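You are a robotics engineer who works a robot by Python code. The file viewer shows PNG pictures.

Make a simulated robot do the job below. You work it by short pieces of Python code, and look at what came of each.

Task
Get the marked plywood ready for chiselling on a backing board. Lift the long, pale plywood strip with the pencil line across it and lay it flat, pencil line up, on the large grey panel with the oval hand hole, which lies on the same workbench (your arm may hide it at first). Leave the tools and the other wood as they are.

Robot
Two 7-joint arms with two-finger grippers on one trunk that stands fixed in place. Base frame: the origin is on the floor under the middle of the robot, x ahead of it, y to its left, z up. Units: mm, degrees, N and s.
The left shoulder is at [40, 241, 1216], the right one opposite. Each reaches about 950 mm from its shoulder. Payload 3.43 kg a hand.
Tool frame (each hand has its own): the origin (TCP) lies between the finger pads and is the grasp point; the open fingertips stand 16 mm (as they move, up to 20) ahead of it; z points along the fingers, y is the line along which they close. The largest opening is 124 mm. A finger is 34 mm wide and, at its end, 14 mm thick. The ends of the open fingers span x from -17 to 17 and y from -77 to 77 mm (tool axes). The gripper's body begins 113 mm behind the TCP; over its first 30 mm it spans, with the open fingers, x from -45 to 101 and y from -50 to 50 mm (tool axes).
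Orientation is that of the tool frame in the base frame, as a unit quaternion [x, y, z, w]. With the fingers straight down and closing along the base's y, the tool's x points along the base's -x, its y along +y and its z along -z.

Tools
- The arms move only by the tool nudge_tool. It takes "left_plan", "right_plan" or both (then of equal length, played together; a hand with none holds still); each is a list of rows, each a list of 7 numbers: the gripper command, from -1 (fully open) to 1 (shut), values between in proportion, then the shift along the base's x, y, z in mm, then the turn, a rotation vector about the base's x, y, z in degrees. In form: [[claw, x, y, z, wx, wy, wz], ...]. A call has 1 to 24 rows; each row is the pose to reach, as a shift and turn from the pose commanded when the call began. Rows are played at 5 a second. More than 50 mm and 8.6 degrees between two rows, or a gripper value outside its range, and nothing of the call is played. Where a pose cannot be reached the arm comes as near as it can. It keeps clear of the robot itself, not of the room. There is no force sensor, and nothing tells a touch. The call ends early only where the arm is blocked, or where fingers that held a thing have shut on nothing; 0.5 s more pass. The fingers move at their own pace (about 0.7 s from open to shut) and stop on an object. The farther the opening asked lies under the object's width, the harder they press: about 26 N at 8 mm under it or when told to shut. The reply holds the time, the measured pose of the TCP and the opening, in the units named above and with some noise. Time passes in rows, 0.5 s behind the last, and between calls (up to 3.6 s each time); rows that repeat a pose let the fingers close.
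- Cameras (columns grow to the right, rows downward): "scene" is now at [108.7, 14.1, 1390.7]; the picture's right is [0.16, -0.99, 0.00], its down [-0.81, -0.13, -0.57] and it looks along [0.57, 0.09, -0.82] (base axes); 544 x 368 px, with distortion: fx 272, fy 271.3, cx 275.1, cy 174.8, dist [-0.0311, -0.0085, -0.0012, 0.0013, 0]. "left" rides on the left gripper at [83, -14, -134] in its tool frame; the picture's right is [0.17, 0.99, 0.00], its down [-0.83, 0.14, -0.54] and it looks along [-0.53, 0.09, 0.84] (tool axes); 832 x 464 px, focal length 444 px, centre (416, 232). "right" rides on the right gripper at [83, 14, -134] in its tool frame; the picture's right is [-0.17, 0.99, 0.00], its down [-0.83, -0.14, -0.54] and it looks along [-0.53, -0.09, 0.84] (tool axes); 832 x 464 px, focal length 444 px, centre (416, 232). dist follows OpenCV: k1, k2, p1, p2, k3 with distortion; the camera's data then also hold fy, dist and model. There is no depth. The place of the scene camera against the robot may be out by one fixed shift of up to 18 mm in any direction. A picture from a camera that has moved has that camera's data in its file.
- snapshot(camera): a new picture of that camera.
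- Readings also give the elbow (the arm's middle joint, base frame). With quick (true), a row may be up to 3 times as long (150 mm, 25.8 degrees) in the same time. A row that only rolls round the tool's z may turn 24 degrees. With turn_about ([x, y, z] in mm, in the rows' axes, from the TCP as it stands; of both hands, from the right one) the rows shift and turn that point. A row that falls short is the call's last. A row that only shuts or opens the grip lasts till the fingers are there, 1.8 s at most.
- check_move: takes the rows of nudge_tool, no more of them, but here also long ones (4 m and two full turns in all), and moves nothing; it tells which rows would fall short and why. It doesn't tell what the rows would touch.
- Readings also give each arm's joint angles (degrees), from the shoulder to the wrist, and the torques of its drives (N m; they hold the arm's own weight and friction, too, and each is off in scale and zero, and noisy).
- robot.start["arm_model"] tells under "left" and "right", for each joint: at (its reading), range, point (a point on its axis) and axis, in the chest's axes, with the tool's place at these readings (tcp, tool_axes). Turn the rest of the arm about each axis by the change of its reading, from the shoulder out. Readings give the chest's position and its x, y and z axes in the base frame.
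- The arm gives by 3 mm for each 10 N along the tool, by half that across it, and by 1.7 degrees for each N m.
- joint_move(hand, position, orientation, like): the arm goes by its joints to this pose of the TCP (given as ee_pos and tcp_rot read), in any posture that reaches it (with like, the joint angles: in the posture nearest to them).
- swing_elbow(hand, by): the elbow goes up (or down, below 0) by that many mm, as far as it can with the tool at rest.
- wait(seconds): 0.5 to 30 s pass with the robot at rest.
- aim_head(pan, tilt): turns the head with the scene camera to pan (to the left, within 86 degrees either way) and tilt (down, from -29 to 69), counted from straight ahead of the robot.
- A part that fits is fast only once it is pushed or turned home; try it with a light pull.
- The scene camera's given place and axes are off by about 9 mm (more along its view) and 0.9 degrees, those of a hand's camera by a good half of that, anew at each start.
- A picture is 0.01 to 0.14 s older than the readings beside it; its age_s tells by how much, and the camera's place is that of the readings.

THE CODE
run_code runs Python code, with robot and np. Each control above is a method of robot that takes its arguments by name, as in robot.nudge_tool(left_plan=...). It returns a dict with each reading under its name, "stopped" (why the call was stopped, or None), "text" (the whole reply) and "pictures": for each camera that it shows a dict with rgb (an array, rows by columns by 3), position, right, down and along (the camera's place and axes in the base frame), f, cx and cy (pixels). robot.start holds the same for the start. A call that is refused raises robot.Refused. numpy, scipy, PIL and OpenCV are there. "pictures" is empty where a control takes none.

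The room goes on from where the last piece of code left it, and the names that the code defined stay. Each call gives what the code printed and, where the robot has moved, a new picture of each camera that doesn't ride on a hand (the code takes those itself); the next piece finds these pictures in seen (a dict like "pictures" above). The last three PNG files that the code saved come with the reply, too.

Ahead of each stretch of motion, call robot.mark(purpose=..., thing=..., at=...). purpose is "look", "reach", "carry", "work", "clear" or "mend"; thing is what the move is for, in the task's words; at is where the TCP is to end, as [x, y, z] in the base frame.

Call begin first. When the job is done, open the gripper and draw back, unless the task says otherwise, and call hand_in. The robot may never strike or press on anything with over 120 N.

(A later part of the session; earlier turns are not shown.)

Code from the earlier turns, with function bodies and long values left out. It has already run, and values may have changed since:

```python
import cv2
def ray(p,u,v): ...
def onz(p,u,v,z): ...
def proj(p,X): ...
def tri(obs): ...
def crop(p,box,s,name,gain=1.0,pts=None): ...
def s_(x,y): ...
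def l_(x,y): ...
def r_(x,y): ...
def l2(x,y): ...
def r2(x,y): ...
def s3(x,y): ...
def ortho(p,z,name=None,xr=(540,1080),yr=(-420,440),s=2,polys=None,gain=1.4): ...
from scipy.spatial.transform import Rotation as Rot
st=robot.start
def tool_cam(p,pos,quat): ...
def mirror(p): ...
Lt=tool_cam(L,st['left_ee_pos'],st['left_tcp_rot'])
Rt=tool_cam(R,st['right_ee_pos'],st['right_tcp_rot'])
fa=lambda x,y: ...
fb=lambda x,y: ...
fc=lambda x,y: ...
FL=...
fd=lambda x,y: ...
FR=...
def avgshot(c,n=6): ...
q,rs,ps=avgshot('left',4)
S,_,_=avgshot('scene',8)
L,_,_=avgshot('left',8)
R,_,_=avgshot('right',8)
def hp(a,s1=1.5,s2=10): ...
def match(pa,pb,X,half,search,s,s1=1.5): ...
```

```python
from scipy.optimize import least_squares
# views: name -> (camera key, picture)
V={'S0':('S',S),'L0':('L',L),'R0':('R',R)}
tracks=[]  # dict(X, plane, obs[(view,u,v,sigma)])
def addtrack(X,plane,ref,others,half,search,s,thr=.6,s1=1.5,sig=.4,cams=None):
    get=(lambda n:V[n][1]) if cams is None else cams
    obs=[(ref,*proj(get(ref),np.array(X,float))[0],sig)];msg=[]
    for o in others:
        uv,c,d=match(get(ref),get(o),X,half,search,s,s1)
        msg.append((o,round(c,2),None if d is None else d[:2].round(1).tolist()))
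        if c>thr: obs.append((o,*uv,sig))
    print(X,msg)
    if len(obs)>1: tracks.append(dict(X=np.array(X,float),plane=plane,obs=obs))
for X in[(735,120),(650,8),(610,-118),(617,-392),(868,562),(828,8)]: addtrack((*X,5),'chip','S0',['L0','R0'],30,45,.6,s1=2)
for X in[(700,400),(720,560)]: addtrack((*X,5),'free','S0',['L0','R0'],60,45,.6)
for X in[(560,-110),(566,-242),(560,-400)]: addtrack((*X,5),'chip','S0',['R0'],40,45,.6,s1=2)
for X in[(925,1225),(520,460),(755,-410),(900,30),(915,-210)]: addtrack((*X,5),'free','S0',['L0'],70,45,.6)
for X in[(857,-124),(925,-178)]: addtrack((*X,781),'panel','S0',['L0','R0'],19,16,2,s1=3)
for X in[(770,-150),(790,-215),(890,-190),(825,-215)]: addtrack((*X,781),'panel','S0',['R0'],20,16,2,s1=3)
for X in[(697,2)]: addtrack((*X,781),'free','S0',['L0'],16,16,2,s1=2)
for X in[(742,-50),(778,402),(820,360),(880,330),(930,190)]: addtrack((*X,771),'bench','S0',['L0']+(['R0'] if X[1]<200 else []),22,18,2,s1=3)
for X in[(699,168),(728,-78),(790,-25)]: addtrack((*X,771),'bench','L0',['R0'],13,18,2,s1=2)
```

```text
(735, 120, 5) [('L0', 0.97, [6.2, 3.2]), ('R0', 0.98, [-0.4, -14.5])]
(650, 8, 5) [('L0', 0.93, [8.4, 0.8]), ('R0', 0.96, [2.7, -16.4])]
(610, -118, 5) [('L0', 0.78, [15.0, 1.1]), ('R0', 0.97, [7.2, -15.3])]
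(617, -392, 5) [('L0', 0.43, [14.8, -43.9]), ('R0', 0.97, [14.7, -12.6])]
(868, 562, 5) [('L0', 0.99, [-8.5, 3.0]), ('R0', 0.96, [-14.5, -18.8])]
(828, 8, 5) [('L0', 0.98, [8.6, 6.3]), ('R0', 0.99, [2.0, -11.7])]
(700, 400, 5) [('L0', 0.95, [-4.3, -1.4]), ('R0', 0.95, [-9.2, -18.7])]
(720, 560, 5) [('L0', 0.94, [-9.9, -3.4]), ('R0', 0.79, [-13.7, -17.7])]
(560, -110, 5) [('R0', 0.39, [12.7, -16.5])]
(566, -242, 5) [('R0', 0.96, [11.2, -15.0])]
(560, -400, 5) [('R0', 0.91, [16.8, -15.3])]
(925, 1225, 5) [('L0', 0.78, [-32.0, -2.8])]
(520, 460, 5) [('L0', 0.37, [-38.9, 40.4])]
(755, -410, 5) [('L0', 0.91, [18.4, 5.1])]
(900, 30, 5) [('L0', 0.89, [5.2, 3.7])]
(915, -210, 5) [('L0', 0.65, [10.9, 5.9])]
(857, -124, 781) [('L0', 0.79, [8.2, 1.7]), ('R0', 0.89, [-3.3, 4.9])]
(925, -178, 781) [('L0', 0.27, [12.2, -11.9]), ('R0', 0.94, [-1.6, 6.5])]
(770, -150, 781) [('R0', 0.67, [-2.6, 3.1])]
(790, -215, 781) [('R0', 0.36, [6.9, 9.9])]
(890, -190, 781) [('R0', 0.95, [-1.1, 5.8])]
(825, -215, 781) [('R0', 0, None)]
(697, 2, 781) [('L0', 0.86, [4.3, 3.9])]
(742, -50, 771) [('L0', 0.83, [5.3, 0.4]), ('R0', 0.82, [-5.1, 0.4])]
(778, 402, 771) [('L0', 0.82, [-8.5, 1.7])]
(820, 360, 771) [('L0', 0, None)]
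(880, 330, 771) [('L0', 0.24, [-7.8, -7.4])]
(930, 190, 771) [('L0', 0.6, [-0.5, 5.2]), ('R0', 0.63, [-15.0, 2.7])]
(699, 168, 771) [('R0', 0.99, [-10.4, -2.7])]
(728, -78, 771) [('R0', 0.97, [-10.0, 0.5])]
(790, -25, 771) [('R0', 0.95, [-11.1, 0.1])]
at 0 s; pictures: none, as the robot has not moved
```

```python
def mt(name,plane,*obs,X=None,sig=.5):
    o=[]
    for p,u,v in obs:
        vn=[k for k,(c,q) in V.items() if np.allclose(q['position'],p['position'],atol=.01) and np.allclose(q['along'],p['along'],atol=1e-4)][0]
        o.append((vn,u,v,sig))
    global tracks
    tracks=[t for t in tracks if t.get('name')!=name]
    tracks.append(dict(name=name,X=tri(obs)[0] if X is None else np.array(X,float),plane=plane,obs=o))
mt('A near','strip',s_(98,385),l_(1445,196));mt('A far','strip',s_(120,272),l_(1435,402))
mt('B near','strip',s_(848,378),l_(123,228));mt('line near','strip',s_(402,383),l_(910,208));mt('line far','strip',s_(408,271),l_(938,412))
mt('pan near','panel',s_(1508,703),r_(108,148));mt('pan farR','panel',s_(1323,127),r_(456,795),(L,42/5-.5,230+968/5-.5),sig=.7)
def corr(p,e):
    B=np.stack([p['right'],p['down'],p['along']],1)
    U,_,Vt=np.linalg.svd(B);B=U@Vt
    q=dict(p);q['position']=p['position']+B@e[:3]
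    B2=B@Rot.from_rotvec(np.radians(e[3:6])).as_matrix()
    q['right'],q['down'],q['along']=B2.T
    q['f']=p['f']*(1+e[6]/100)
    if 'fy' in p:q['fy']=p['fy']*(1+e[6]/100)
    return q
Lt0=dict(position=np.array([83,-14,-134.4]),right=np.array([.165,.9863,0]),down=np.array([-.8303,.1388,-.5397]),along=np.array([-.5325,.089,.8418]),f=443.5,cx=416.,cy=232.)
Rt0=dict(position=np.array([83,14,-134.4]),right=np.array([-.165,.9863,0]),down=np.array([-.8303,-.1388,-.5397]),along=np.array([-.5325,-.089,.8418]),f=443.5,cx=416.,cy=232.)
M=np.array([1,-1,1])
def fproj(p,X):
    c=X-p['position'];z=c@p['along'];x=c@p['right']/z;y=c@p['down']/z
    if 'dist' in p:
        k1,k2,p1,p2,k3=p['dist'];r=x*x+y*y;k=1+k1*r+k2*r*r
        x,y=x*k+2*p1*x*y+p2*(r+2*x*x),y*k+p1*(r+2*y*y)+2*p2*x*y
    return np.array([x*p['f']+p['cx'],y*p.get('fy',p['f'])+p['cy']])
planes=['bench','strip','panel']
def bundle():
    global E,H,C,FP
    vn=list(V);nv=len(vn)
    def unpack(x):
        E={k:x[7*i:7*i+7] for i,k in enumerate('SLR')};H=dict(zip(planes,x[21:24]));FP=x[24:36].reshape(4,3)
        D=x[36:36+6*nv].reshape(nv,6);Xs=x[36+6*nv:].reshape(-1,3)
        C={n:corr(V[n][1],E[V[n][0]]+np.r_[D[i],0]) for i,n in enumerate(vn)}
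        return E,H,FP,D,Xs,C
    def res(x):
        E,H,FP,D,Xs,C=unpack(x);r=[]
        r+=[E['S']/[9,9,11,.6,.6,.6,.5],E['L']/[4,4,4,.4,.4,.4,.4],E['R']/[4,4,4,.4,.4,.4,.4],(D/[.6,.6,.6,.1,.1,.1]).ravel()]
        for t,X in zip(tracks,Xs):
            for n,u,v,s in t['obs']: r.append((fproj(C[n],X)-[u,v])/s)
            if t['plane']=='chip': r.append([(X[2]-4)/4])
            elif t['plane'] in H: r.append([(X[2]-H[t['plane']])/.5])
        l=corr(Lt0,E['L']);rr=corr(Rt0,E['R'])
        for k,X in zip(FL,FP):
            r+=[(fproj(l,X*M)-FL[k][0])/.8,(fproj(l,X)-FL[k][1])/.8,(fproj(rr,X)-FR[k][0])/.8,(fproj(rr,X*M)-FR[k][1])/.8]
        r.append(np.array([FP[1,0]+FP[2,0],FP[1,1]-FP[2,1],FP[1,2]-FP[2,2],FP[0,0]-FP[1,0]])/.3)
        r.append([((FP[0,1]+FP[1,1])/2-62)/2])
        return np.concatenate(r)
    x0=np.r_[np.zeros(21),771,781,782,[12,65,8,12,58,-17,-12,58,-17,12,63,-18],np.zeros(6*nv),np.concatenate([t['X'] for t in tracks])]
    s=least_squares(res,x0,loss='soft_l1',f_scale=1.5,x_scale='jac',max_nfev=60)
    E,H,FP,D,Xs,C=unpack(s.x);sd=np.sqrt(np.diag(np.linalg.pinv(s.jac.T@s.jac)))
    np.set_printoptions(suppress=True,precision=2)
    print('cost',s.cost,len(s.fun),len(x0));print(E);print(H,sd[21:24]);print(FP)
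    for i,(t,X) in enumerate(zip(tracks,Xs)):
        t['X']=X;e=max(np.linalg.norm(fproj(C[n],X)-[u,v]) for n,u,v,s_ in t['obs'])
        if 'name' in t or e>1: print(t.get('name'),X,round(e,2),sd[36+6*nv+3*i:][:3])
bundle()
```

```text
cost 15.850021484640576 251 150
{'S': array([ 4.88,  0.44,  5.96, -0.21,  0.12, -1.15,  0.24]), 'L': array([-3.09, -4.8 ,  1.37,  0.26, -0.74,  0.31, -0.13]), 'R': array([ 1.84,  2.21, -4.81,  0.18, -0.25,  0.37,  0.04])}
{'bench': np.float64(780.6833605757606), 'strip': np.float64(789.2268379961891), 'panel': np.float64(792.523137273551)} [3.06 3.94 3.26]
[[ 12.52  63.67   5.62]
 [ 12.57  56.65 -19.56]
 [-12.57  56.71 -19.61]
 [ 12.32  62.1  -20.58]]
A near [686.62 342.64 789.24] 0.18 [3.74 1.62 3.98]
A far [758.12 357.78 789.23] 0.44 [4.24 1.79 3.98]
B near [751.03  16.05 789.24] 0.24 [4.05 1.73 3.93]
line near [712.13 211.87 789.19] 0.32 [3.86 1.07 3.97]
line far [783.87 225.72 789.23] 0.3 [4.37 1.19 3.97]
pan near [ 617.1  -260.35  792.49] 0.42 [2.81 1.21 3.3 ]
pan farR [ 976.26 -198.22  792.4 ] 0.72 [4.22 1.7  3.3 ]
at 0 s; pictures: none, as the robot has not moved
```

```python
T=lambda n:[t['X'] for t in tracks if t.get('name')==n][0]
An,Af,Bn=T('A near'),T('A far'),T('B near');Bf=onz(C['S0'],*s_(835,268)[1:],H['strip'])
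print(An,Af,Bn,Bf)
ortho(C['L0'],H['bench'],'a.png',(620,860),(120,500),4,[[An,Af,Bf,Bn]],1.8)
ortho(C['S0'],H['panel'],'b.png',(560,1040),(-400,420),2)
print('white table',tri([(C['S0'],436/3,612/3),(C['L0'],1283/2,255/2)]))
def Rm(z,y):
    z=np.array(z,float);z/=np.linalg.norm(z);y=np.array(y,float);y-=z*(y@z);y/=np.linalg.norm(y)
    return Rot.from_matrix(np.stack([np.cross(y,z),y,z],1))
R0=Rot.from_quat([0,1,0,0])
cmd={'left':[np.array([497.0,243.3,994.5]),R0],'right':[np.array([498.,-166,1002.3]),R0]}
for yy in(1,-1):
    Rg=Rm([.957,-.29,0],[0,0,yy]);p=np.array([680,338,785])
    print(yy,(Rg*R0.inv()).as_rotvec(degrees=True),robot.check_move(left_plan=[[0,*(p-cmd['left'][0]),*(Rg*R0.inv()).as_rotvec(degrees=True)]])['text'])
```

```text
[686.62 342.64 789.24] [758.12 357.78 789.23] [751.03  16.05 789.24] [824.53  30.28 789.23]
white table (array([673.3, 787.8, 121.9]), [3.2, 3.2])
1 [ 60.47 -81.51 -81.51] every row is in reach
-1 [-76.44 -56.71  56.71] every row is in reach
at 0 s; pictures: scene, a.png, b.png
```

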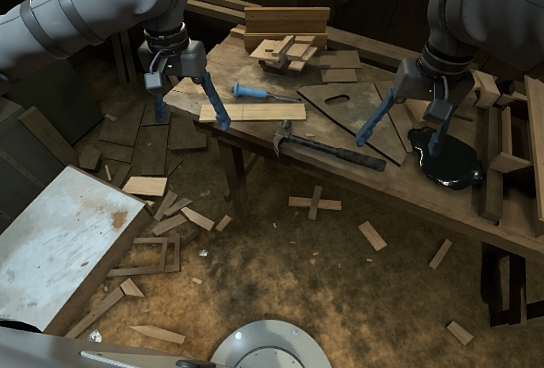

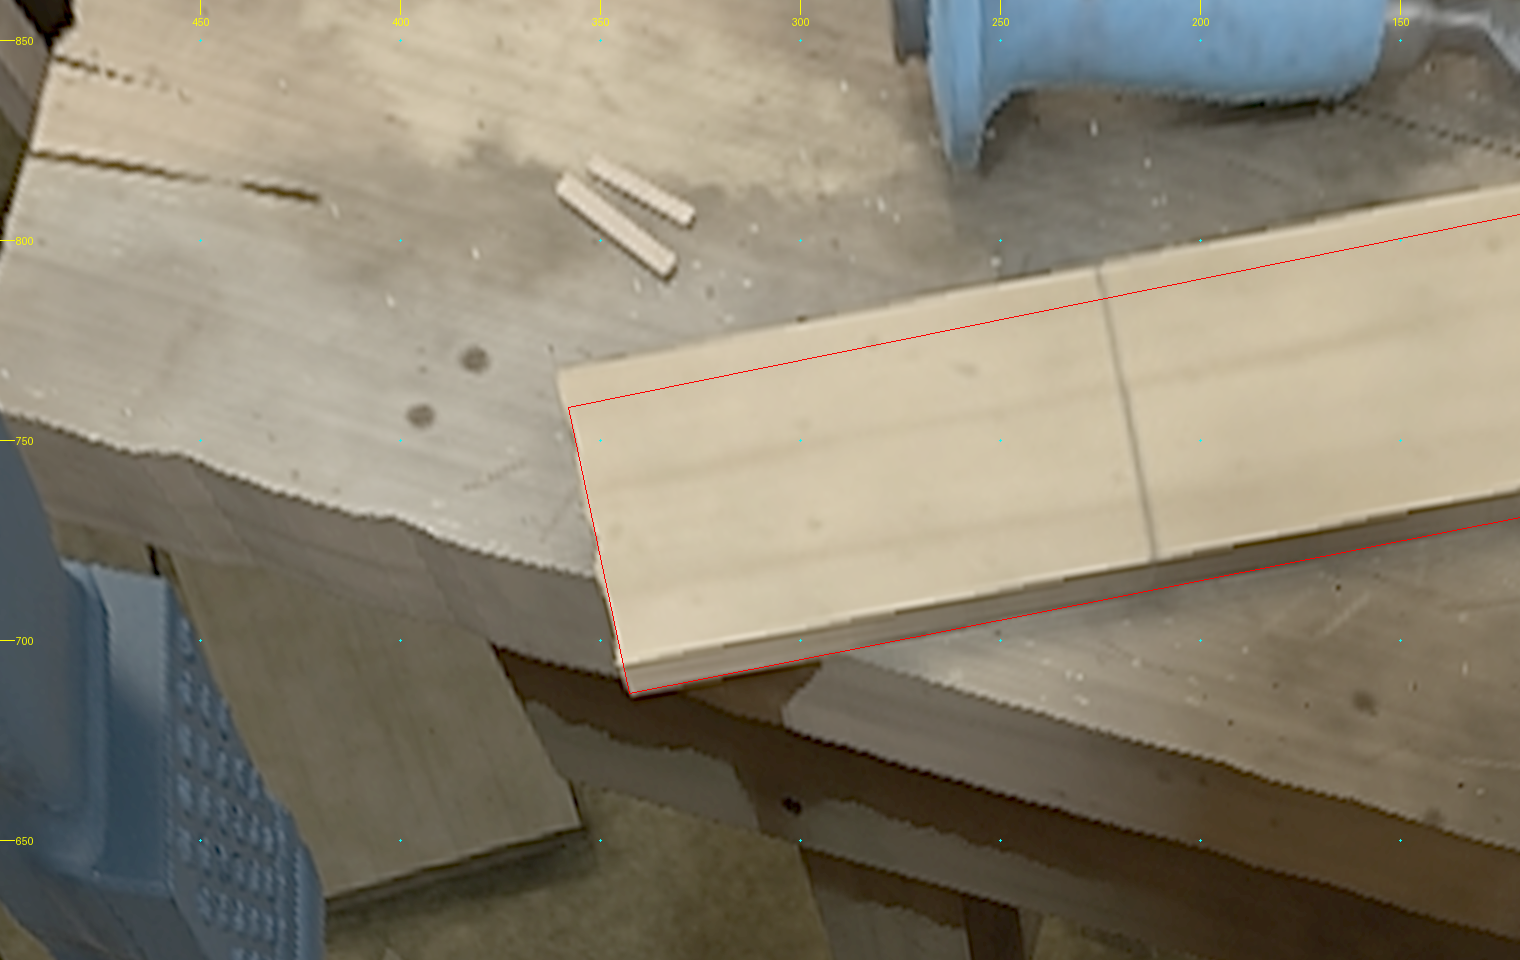

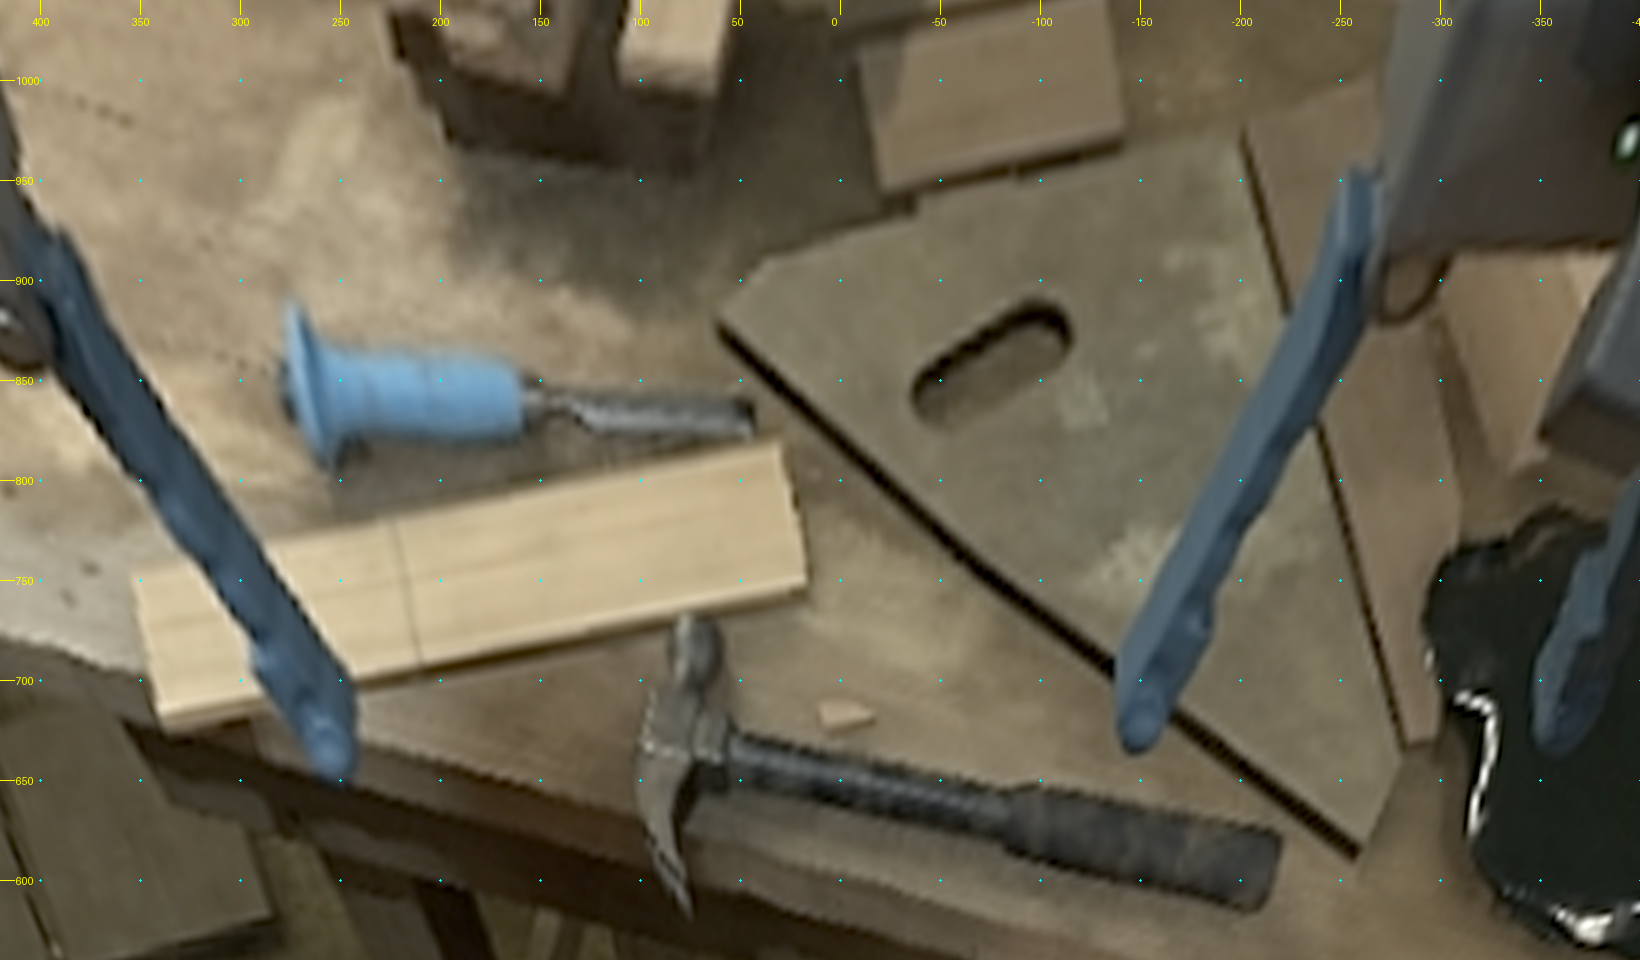

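```python
panel=np.array([(881,61),(911,37),(932,-38),(976,-198),(660,-280),(617,-260),(757,-70)],np.float32)
LEN,WID,TH=334,74,8.6
def rect(c,a,z=None):
    u=np.array([np.cos(np.radians(a)),np.sin(np.radians(a))]);v=np.array([-u[1],u[0]]);c=np.array(c[:2],float)
    return [c+i*LEN/2*u+j*WID/2*v for i,j in[(-1,-1),(-1,1),(1,1),(1,-1)]]
def margin(c,a):
    r=rect(c,a);pts=r+[r[0]+(r[3]-r[0])*t for t in np.linspace(0,1,15)]
    return min(cv2.pointPolygonTest(panel,(float(p[0]),float(p[1])),True) for p in pts)
for a in range(-180,-115,5):
    b=max((margin((x,y),a),x,y) for x in range(750,860,2) for y in range(-200,-80,2))
    print(a,b)
am=robot.start['arm_model'];CH=np.array([0,0,1216.])
def fk(h,q):
    m=am[h];Rr=np.eye(3);t=np.zeros(3)
    for a0,p,ax,a in zip(m['at'],m['point'],m['axis'],q):
        Q=Rot.from_rotvec(np.array(ax)/np.linalg.norm(ax)*np.radians(a-a0)).as_matrix();p=np.array(p)
        t=t+Rr@(p-Q@p);Rr=Rr@Q
    return Rr@np.array(m['tcp'])+t+CH,Rot.from_matrix(Rr@np.array(m['tool_axes']).T)
def row(h,g,p,Rg): return [float(x) for x in [g,*(np.array(p)-cmd[h][0]),*(Rg*cmd[h][1].inv()).as_rotvec(degrees=True)]]
def uv(a): return np.array([np.cos(np.radians(a)),np.sin(np.radians(a)),0]),np.array([-np.sin(np.radians(a)),np.cos(np.radians(a)),0])
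Z=np.array([0,0,1.])
def Rright(a,lam,sg=-1):
    u,v=uv(a);l=np.radians(lam);return Rm(-np.cos(l)*Z-np.sin(l)*u,sg*v)
for a,c in[(-135,(785,-130)),(-140,(790,-140))]:
  for lam in(15,20,25,30,35):
    Rg=Rright(a,lam);p=np.array([*c,816]);w=p-245*Rg.apply(Z)
    print(a,lam,Rg.apply([1,0,0]),np.linalg.norm(w-[40,-241,1216]).round(),robot.check_move(right_plan=[row('right',-1,(670,40,920),Rright(-100,lam)),row('right',-1,p+[0,0,60],Rg),row('right',-1,p,Rg)])['text'])
```

```text
-180 (-31.400636936215164, 828, -186)
-175 (-24.04308237262779, 822, -194)
-170 (-16.85731340349021, 818, -200)
-165 (-10.507811384357819, 814, -200)
-160 (-8.569071237886307, 808, -196)
-155 (-9.234541572907546, 804, -182)
-150 (-8.474243524572449, 798, -170)
-145 (-7.306089224186033, 796, -156)
-140 (-4.759405419609494, 792, -142)
-135 (-2.2376702029365974, 788, -128)
-130 (1.989513013454566, 786, -114)
-125 (-5.177220989098958, 798, -108)
-120 (-12.792816974355082, 812, -104)
-135 15 [-0.68 -0.68 -0.26] 722.0 right hand would fall short: row 2, 3 (row 2: the arm is stretched; short by 22.0 mm and 3.0 degrees; no clear posture reaches the last pose from here; it does with the tool turned by [0.0, -29.0, -6.0] degrees about the base axes)
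-135 20 [-0.66 -0.66 -0.34] 708.0 right hand would fall short: row 3 (row 3: the arm is stretched; short by 20.0 mm and 0.0 degrees; no clear posture reaches the last pose from here; it does with the tool turned by [1.0, -29.0, -7.0] degrees about the base axes)
-135 25 [-0.64 -0.64 -0.42] 696.0 every row is in reach
-135 30 [-0.61 -0.61 -0.5 ] 685.0 every row is in reach
-135 35 [-0.58 -0.58 -0.57] 676.0 every row is in reach
-140 15 [-0.74 -0.62 -0.26] 723.0 right hand would fall short: row 2, 3 (row 2: the arm is stretched; short by 22.0 mm and 4.0 degrees; no clear posture reaches the last pose from here; it does with the tool turned by [-2.0, -29.0, -6.0] degrees about the base axes)
-140 20 [-0.72 -0.6  -0.34] 708.0 right hand would fall short: row 3 (row 3: the arm is stretched; short by 20.0 mm and 0.0 degrees; no clear posture reaches the last pose from here; it does with the tool turned by [-2.0, -29.0, -7.0] degrees about the base axes)
-140 25 [-0.69 -0.58 -0.42] 695.0 every row is in reach
-140 30 [-0.66 -0.56 -0.5 ] 683.0 every row is in reach
-140 35 [-0.63 -0.53 -0.57] 673.0 every row is in reach
at 0 s; pictures: scene
```

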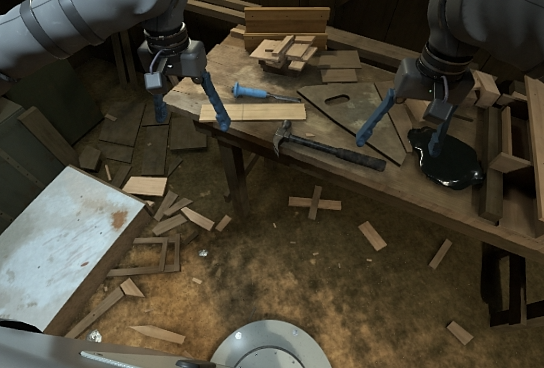

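```python
from scipy.spatial.transform import Slerp
from scipy.interpolate import PchipInterpolator
G=lambda w: float(np.clip(1-2*w/124,-1,1))
grip={'left':-1.,'right':-1.}
def path(h,wps,n,ts=None,ease=.6):
    # wps: list of (grip,pos,Rot)
    k=len(wps);ts=np.r_[0,np.linspace(1/k,1,k) if ts is None else ts]
    Ps=PchipInterpolator(ts,np.array([cmd[h][0]]+[w[1] for w in wps],float));Rs=Slerp(ts,Rot.concatenate([cmd[h][1]]+[w[2] for w in wps]))
    gs=[grip[h]]+[w[0] for w in wps]
    t=np.arange(1,n+1)/n;t=np.clip((1-ease)*t+ease*(3*t*t-2*t**3),0,1)
    return [row(h,np.interp(x,ts,gs),Ps(x),Rs(x)) for x in t]
def steps(rows):
    a=np.array([[0]*7]+rows);r=Rot.from_rotvec(a[:,4:],degrees=True)
    return np.linalg.norm(np.diff(a[:,1:4],axis=0),axis=1).max().round(1),np.degrees((r[1:]*r[:-1].inv()).magnitude()).max().round(1)
def go(left=None,right=None):
    global last
    kw={h+'_plan':r for h,r in(('left',left),('right',right)) if r}
    last=robot.nudge_tool(**kw)
    for h,r in(('left',left),('right',right)):
        if r: cmd[h]=[cmd[h][0]+r[-1][1:4],Rot.from_rotvec(r[-1][4:],degrees=True)*cmd[h][1]];grip[h]=r[-1][0]
    print(last['text'])
    for h in cmd: print(h,'err',np.array(last[h+'_ee_pos'])-cmd[h][0],(Rot.from_quat(last[h+'_tcp_rot'])*cmd[h][1].inv()).as_rotvec(degrees=True))
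nb=np.array([.954,-.298,0]);tb=np.array([.298,.954,0])
pu=np.radians(6)
Rp=Rm(nb*np.cos(pu)+Z*np.sin(pu),Z)
Pp=np.array([698,331,785])-12*Rp.apply(Z)
R1=Slerp([0,1],Rot.concatenate([R0,Rp]))(.85)
P1=np.array([590,350,845.])
rows=path('left',[(G(55),P1,R1)],18);print(steps(rows))
print(robot.check_move(left_plan=rows)['text'])
rz=lambda a:Rot.from_rotvec([0,0,a],degrees=True)
seq=rows[2::3]+[row('left',0,Pp-40*nb,Rp),row('left',0,Pp,Rp),row('left',0,Pp+[0,0,100],Rp),row('left',0,(690,190,920),rz(-20)*Rp)]
print(robot.check_move(left_plan=seq)['text'])
print(R1.as_matrix(),P1+R1.apply([83,-14,-134]))
```

```text
(np.float64(14.8), np.float64(8.2))
every row is in reach
every row is in reach
[[ 0.07  0.1   0.99]
 [ 0.98  0.2  -0.09]
 [-0.21  0.97 -0.09]] [461.85 440.81 825.72]
at 0 s; pictures: scene
```

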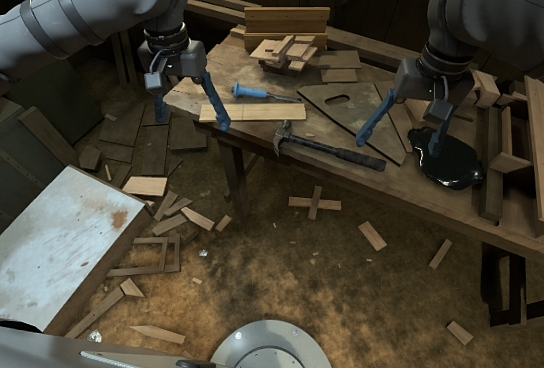

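```python
P1=np.array([590,350,855.])
robot.mark(purpose='reach',thing='pale plywood strip with the pencil line',at=[float(x) for x in Pp.round()])
go(left=path('left',[(G(55),P1,R1)],18))
L1,_,_=avgshot('left');S1,_,_=avgshot('scene')
l1=corr(L1,E['L'])
crop(L1,(0,0,832,464),2,'a.png',1.4,[proj(l1,np.array([An,Af,Bf,Bn]))])
```

```text
time_s: 4.2
left_ee_pos: [589.7, 350.3, 855.0]
left_tcp_rot: [0.491, 0.551, 0.399, 0.545]
left_opening: 55.1
left_joint angles: [38.4, 65.3, -85.2, 104.9, -44.8, -58.2, 68.1]
left_joint torques: [12.41, 9.56, 8.14, 5.45, -0.84, -0.55, 0.11]
left_elbow: [155.5, 560.0, 1074.1]
right_ee_pos: [497.7, -166.0, 1002.0]
right_tcp_rot: [0.0, 1.0, 0.0, 0.001]
right_opening: 124.2
right_joint angles: [84.8, 40.3, -78.2, 107.4, 131.3, -123.1, 109.2]
right_joint torques: [18.41, -1.51, 9.97, 0.52, 0.04, -0.01, 0.03]
right_elbow: [337.3, -455.9, 1195.0]
left joints allow a turn about the tool's z of: [260.0, -300.0]
chest position: [0.1, -0.4, 1216.2]
chest axes: [[1.0, 0.0, 0.0], [0.0, 1.0, 0.0], [0.0, 0.0, 1.0]]
head pan, tilt: [9.0, 54.9]
left err [-0.3  0.3  0. ] [-0.14  0.18 -0.07]
right err [-0.3  0.  -0.3] [ 0.   -0.11  0.  ]
at 4 s; pictures: scene, a.png
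```

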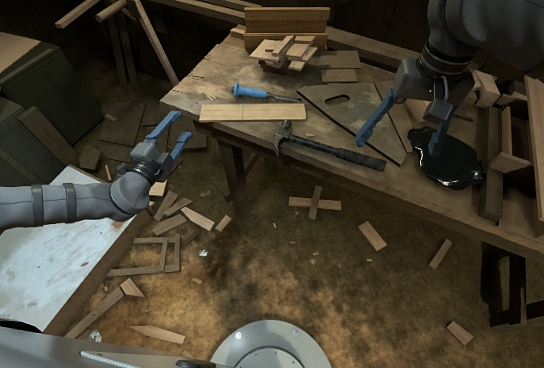

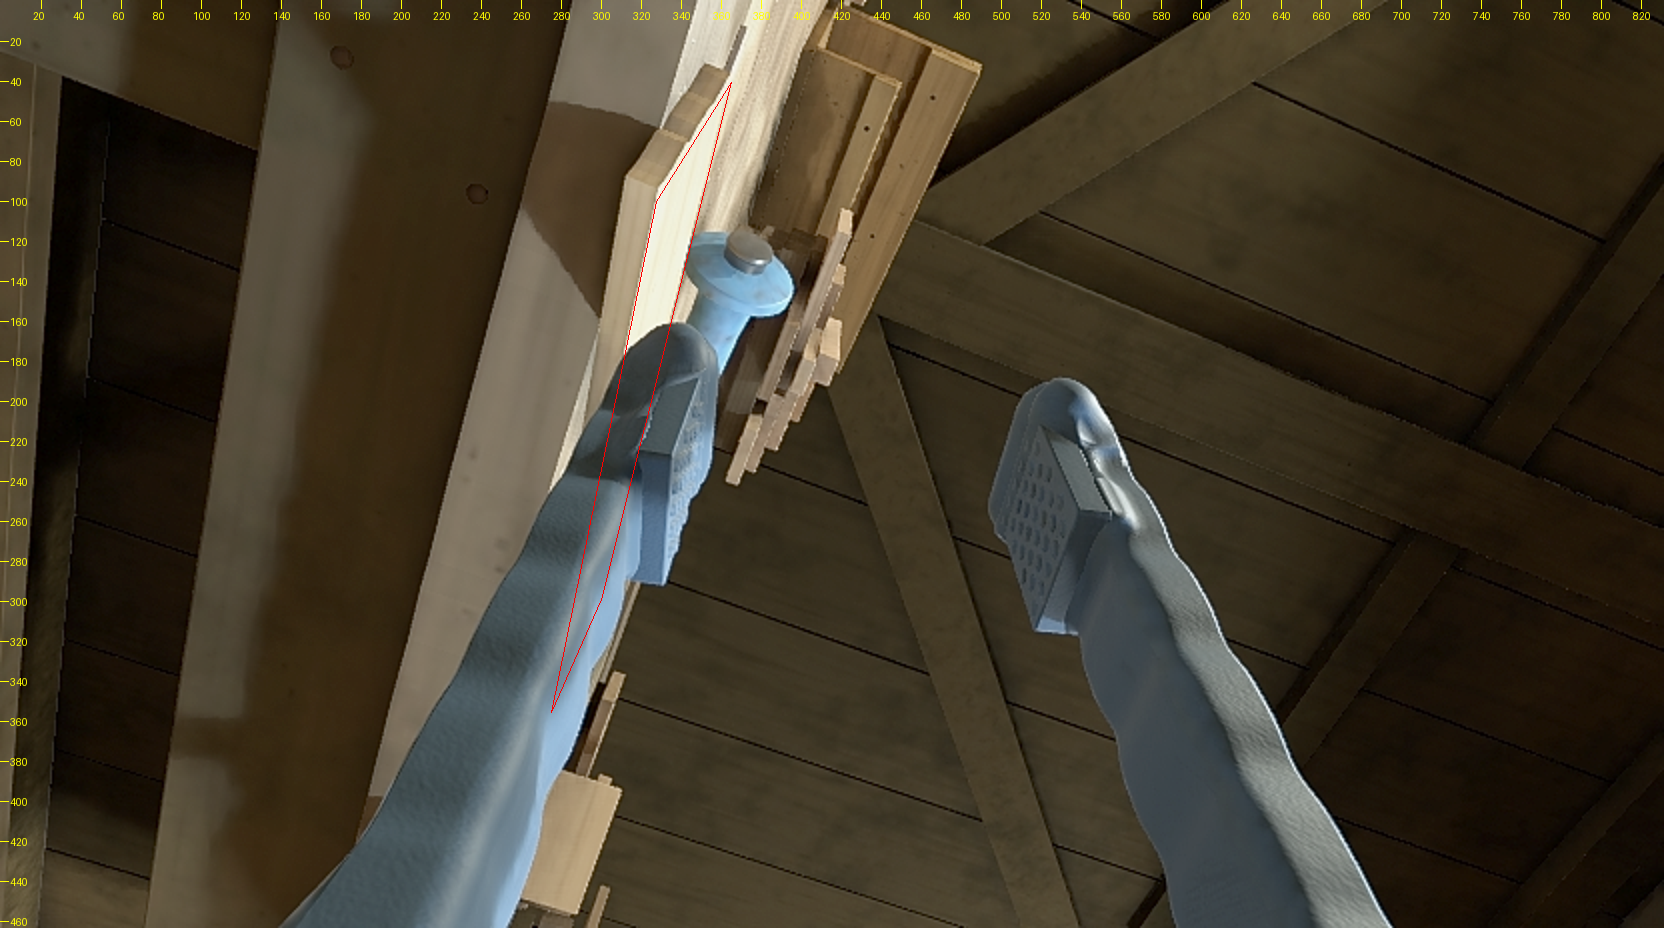

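```python
V['L1']=('L',L1)
crop(L1,(250,10,450,190),7,'a.png',1.0)
crop(L1,(290,150,580,330),6,'b.png',1.3)
crop(S1,(150,0,350,150),8,'c.png',1.4)
```

```text
at 4 s; pictures: a.png, b.png, c.png
```

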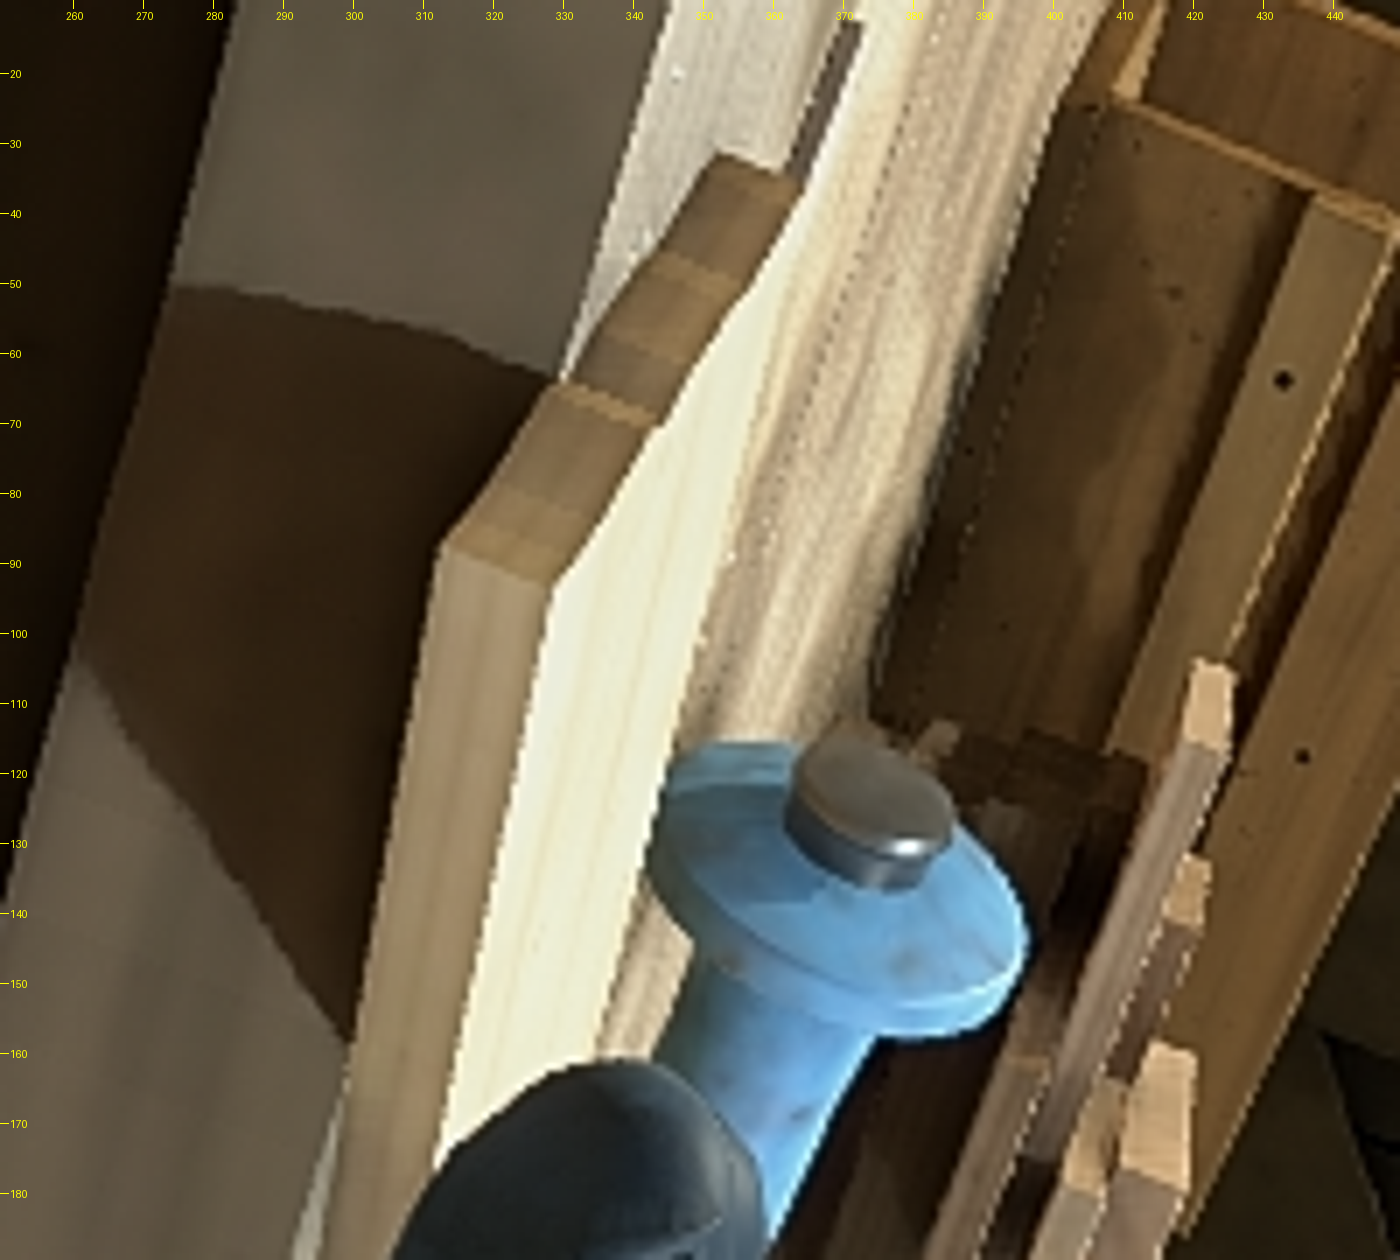

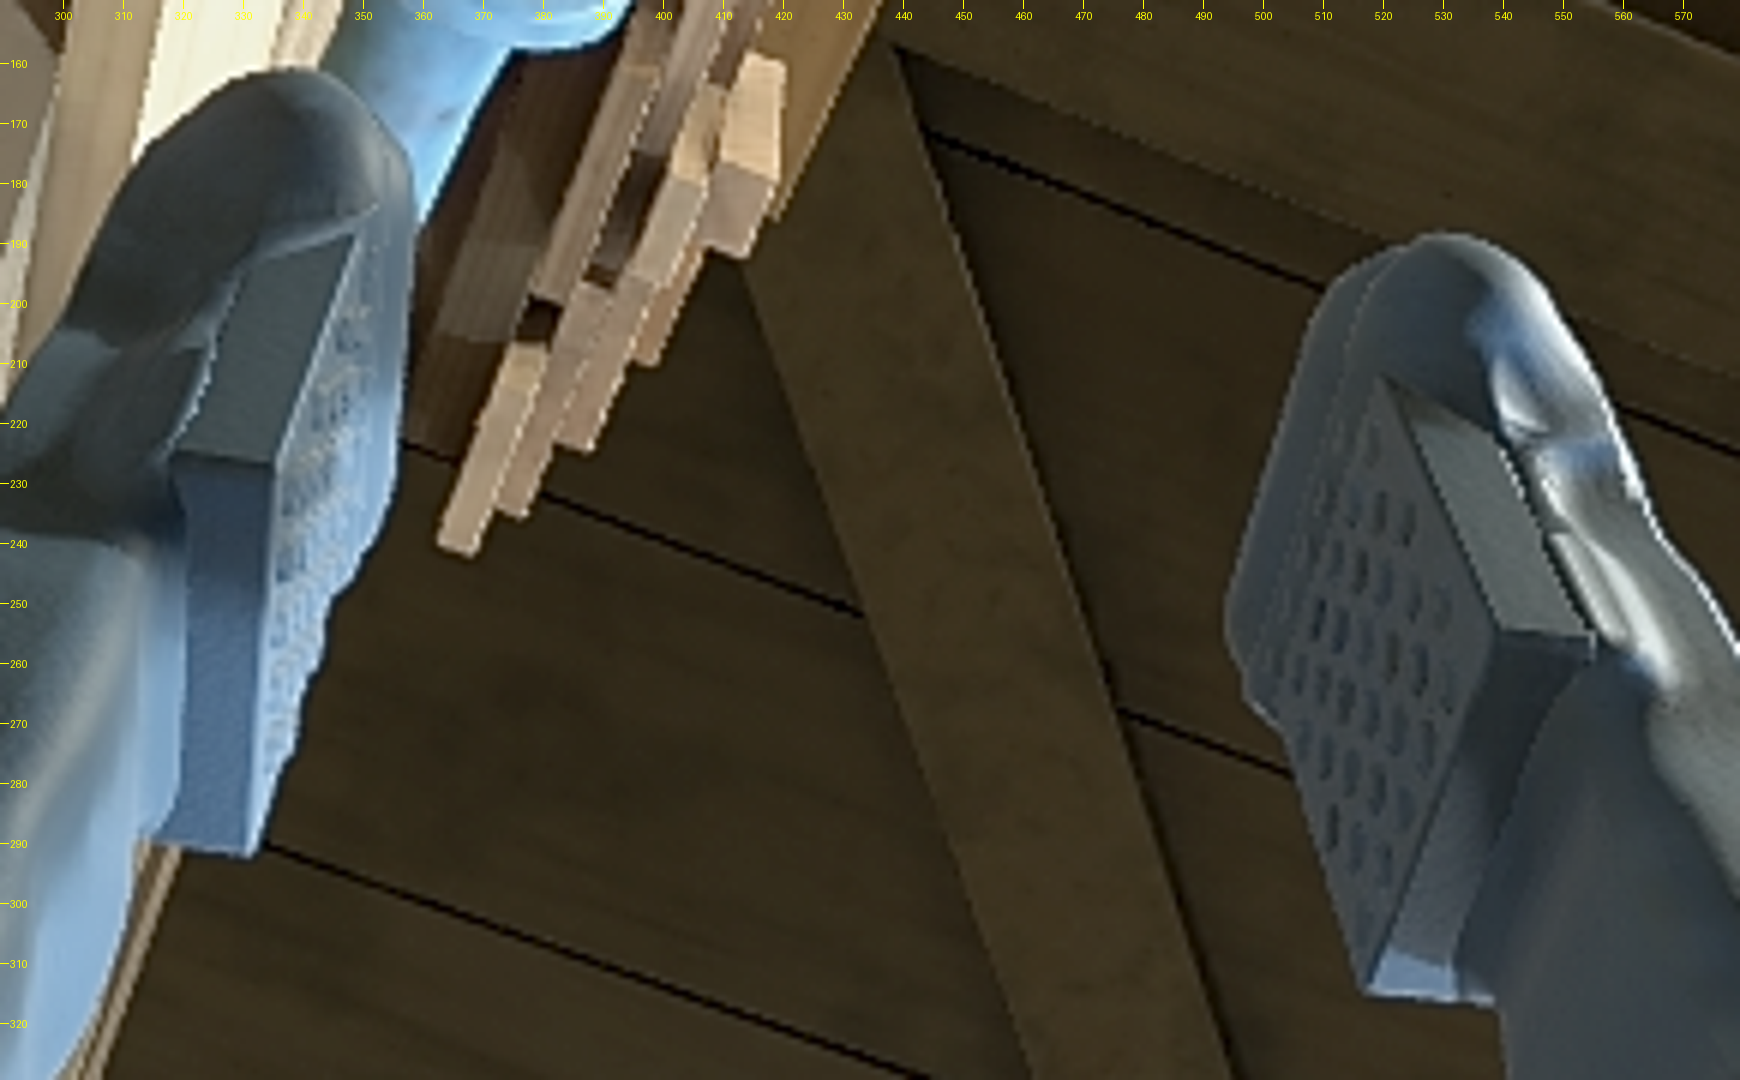

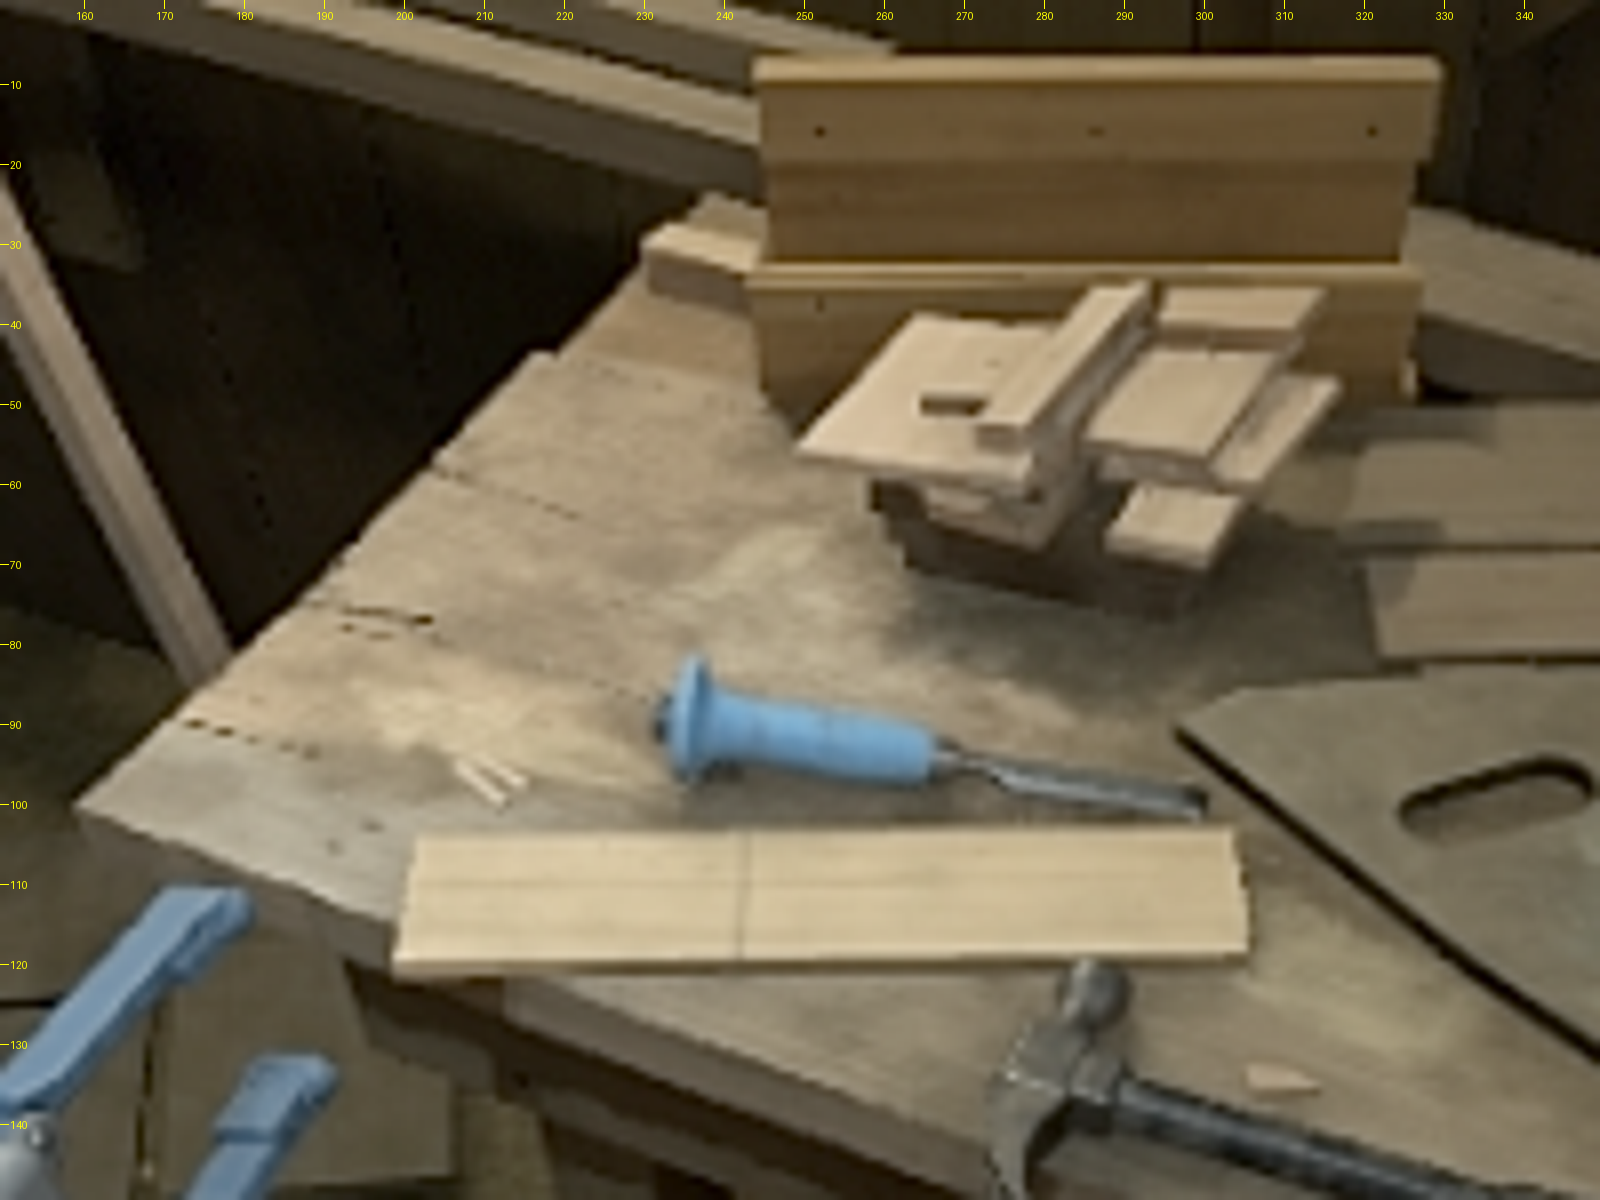

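```python
def s_(x,y): return (S,185+x/7-.5,65+y/7-.5)
def l_(x,y): return (L,130+x/4-.5,250+y/4-.5)
def cp(p,x0,y0,s): return lambda x,y:(p,x0+x/s-.5,y0+y/s-.5)
a1=cp(L1,250,10,7);b1=cp(L1,290,150,6);f1=cp(L1,0,0,2);s8=cp(S,150,0,8);l2=cp(L,0,0,2)
mt('A near','strip',s8(393,961),l_(1445,196),a1(553,592));mt('A far','strip',s8(417,833),l_(1435,402),a1(806,186))
mt('A near low','bench',l_(1440,172),a1(441,545))
mt('screw1','free',s8(820,132),f1(933,98));mt('screw2','free',s8(820,304),a1(1284,380));mt('screw3','free',s8(1097,131),a1(1302,757))
mt('pile corner','free',s8(796,448),a1(1236,672),sig=.8)
mt('bolt','free',l_(1305,64),f1(342,57),sig=.8)
bundle()
An,Af,Bn=T('A near'),T('A far'),T('B near');Bf=onz(C['S0'],*s_(835,268)[1:],H['strip']);print(Bf)
lt=corr(Lt0,E['L'])
for k,(a,b) in {'tip+x':(b1(356,234),b1(1380,374)),'base+x':(b1(273,463),b1(1502,628)),'base-x':(b1(252,857),b1(1365,994))}.items():
    print(k,tri([(mirror(lt),*a[1:]),(lt,*b[1:])]))
for q in[l_(1446,263),l_(1243,178),l_(1520,284),l_(1000,85)]: print('edge L0',onz(C['L0'],*q[1:],H['bench']))
for q in[a1(560,380),a1(350,1070),a1(671,0)]: print('edge L1',onz(C['L1'],*q[1:],H['bench']))
```

```text
cost 19.114164110005778 286 174
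{'S': array([ 4.88, -1.75,  5.43, -0.25,  0.12, -1.11,  0.3 ]), 'L': array([-3.06, -2.59,  2.05,  0.32, -0.72,  0.33, -0.14]), 'R': array([ 1.74,  4.26, -3.96,  0.24, -0.24,  0.38,  0.02])}
{'bench': np.float64(780.3083182667916), 'strip': np.float64(789.0515957849943), 'panel': np.float64(792.0388570396173)} [0.82 0.91 1.21]
[[ 12.21  62.17   1.84]
 [ 12.25  55.28 -22.78]
 [-12.26  55.34 -22.83]
 [ 12.01  60.6  -23.79]]
B near [753.21  16.16 789.07] 0.25 [1.46 1.13 1.02]
line near [714.38 212.22 789.02] 0.31 [1.37 0.9  1.03]
line far [786.15 226.07 789.06] 0.33 [1.57 1.   1.03]
pan near [ 619.26 -260.83  792.01] 0.42 [1.27 1.13 1.31]
pan farR [ 978.72 -198.53  791.9 ] 0.76 [2.32 1.62 1.27]
A near [688.84 343.11 789.15] 0.12 [1.21 0.99 0.81]
A far [760.2  358.05 788.96] 0.29 [1.43 1.01 0.91]
A near low [688.84 343.2  780.25] 0.22 [1.24 1.01 0.78]
screw1 [1184.77  280.22  880.26] 0.11 [4.43 1.88 1.97]
screw2 [1100.75  263.28  840.31] 0.12 [3.93 1.76 1.83]
screw3 [1212.08  148.65  879.91] 0.17 [4.55 2.14 2.2 ]
pile corner [976.01 250.06 848.39] 1.96 [6.81 2.81 1.75]
bolt [733.81 324.82 679.23] 0.13 [2.01 1.21 1.52]
[826.81  30.33 789.05]
tip+x (array([10.9, 30.7,  7.2]), [0.1, 0.1])
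base+x (array([ 12.6,  31. , -21.2]), [0.0, 0.0])
base-x (array([-11.8,  30.6, -22. ]), [0.0, 0.0])
edge L0 [718.4  352.02 780.31]
edge L0 [698.56 294.34 780.31]
edge L0 [722.49 373.07 780.31]
edge L0 [679.09 230.31 780.31]
edge L1 [716.62 348.35 780.31]
edge L1 [699.04 289.81 780.31]
edge L1 [723.49 377.39 780.31]
at 4 s; pictures: none, as the robot has not moved
```

```python
corner=np.array([688.8,343.1,784.7])
Pp=corner+nb*(25.3-22)-tb*9.5; Pp[2]=784.7-10.8*np.sin(pu)
print(Pp)
P2=Pp-nb*32
rows=path('left',[(G(40),P2-nb*22+Z*12,Slerp([0,1],Rot.concatenate([R1,Rp]))(.85)),(G(30),P2,Rp)],7,ts=[.68,1]);print(steps(rows))
robot.mark(purpose='reach',thing='pale plywood strip with the pencil line',at=[float(x) for x in Pp.round()])
go(left=rows)
L2,_,_=avgshot('left');S2,_,_=avgshot('scene')
c2=corr(L2,E['L']);top=np.array([An,Af,Bf,Bn])
crop(L2,(280,60,620,360),4,'a.png',1.2,[proj(c2,top),proj(c2,top-Z*8.8)])
crop(S2,(150,70,290,170),9,'b.png',1.4)
```

```text
[689.12 333.05 783.57]
(np.float64(19.9), np.float64(4.6))
time_s: 6.0
left_ee_pos: [658.0, 343.2, 782.4]
left_tcp_rot: [0.537, 0.396, 0.441, 0.6]
left_opening: 30.4
left_joint angles: [39.7, 46.8, -89.3, 64.6, -82.2, -62.4, 99.2]
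left_joint torques: [16.6, 8.81, 7.35, 2.96, -0.03, -0.54, 0.0]
left_elbow: [215.7, 487.2, 1004.7]
right_ee_pos: [497.7, -165.9, 1002.1]
right_tcp_rot: [0.0, 1.0, 0.0, 0.001]
right_opening: 124.2
right_joint angles: [84.8, 40.3, -78.3, 107.3, 131.3, -123.1, 109.2]
right_joint torques: [17.89, -0.52, 10.45, 0.25, 0.07, 0.05, 0.0]
right_elbow: [339.2, -456.1, 1195.5]
left joints allow a turn about the tool's z of: [270.0, -70.0]
chest position: [0.1, -0.4, 1216.2]
chest axes: [[1.0, 0.0, 0.0], [0.0, 1.0, 0.0], [0.0, 0.0, 1.0]]
head pan, tilt: [9.0, 54.9]
left err [-0.59  0.61 -1.17] [-0.17 -0.23  0.06]
right err [-0.3  0.1 -0.2] [ 0.   -0.11  0.  ]
at 6 s; pictures: scene, a.png, b.png
```

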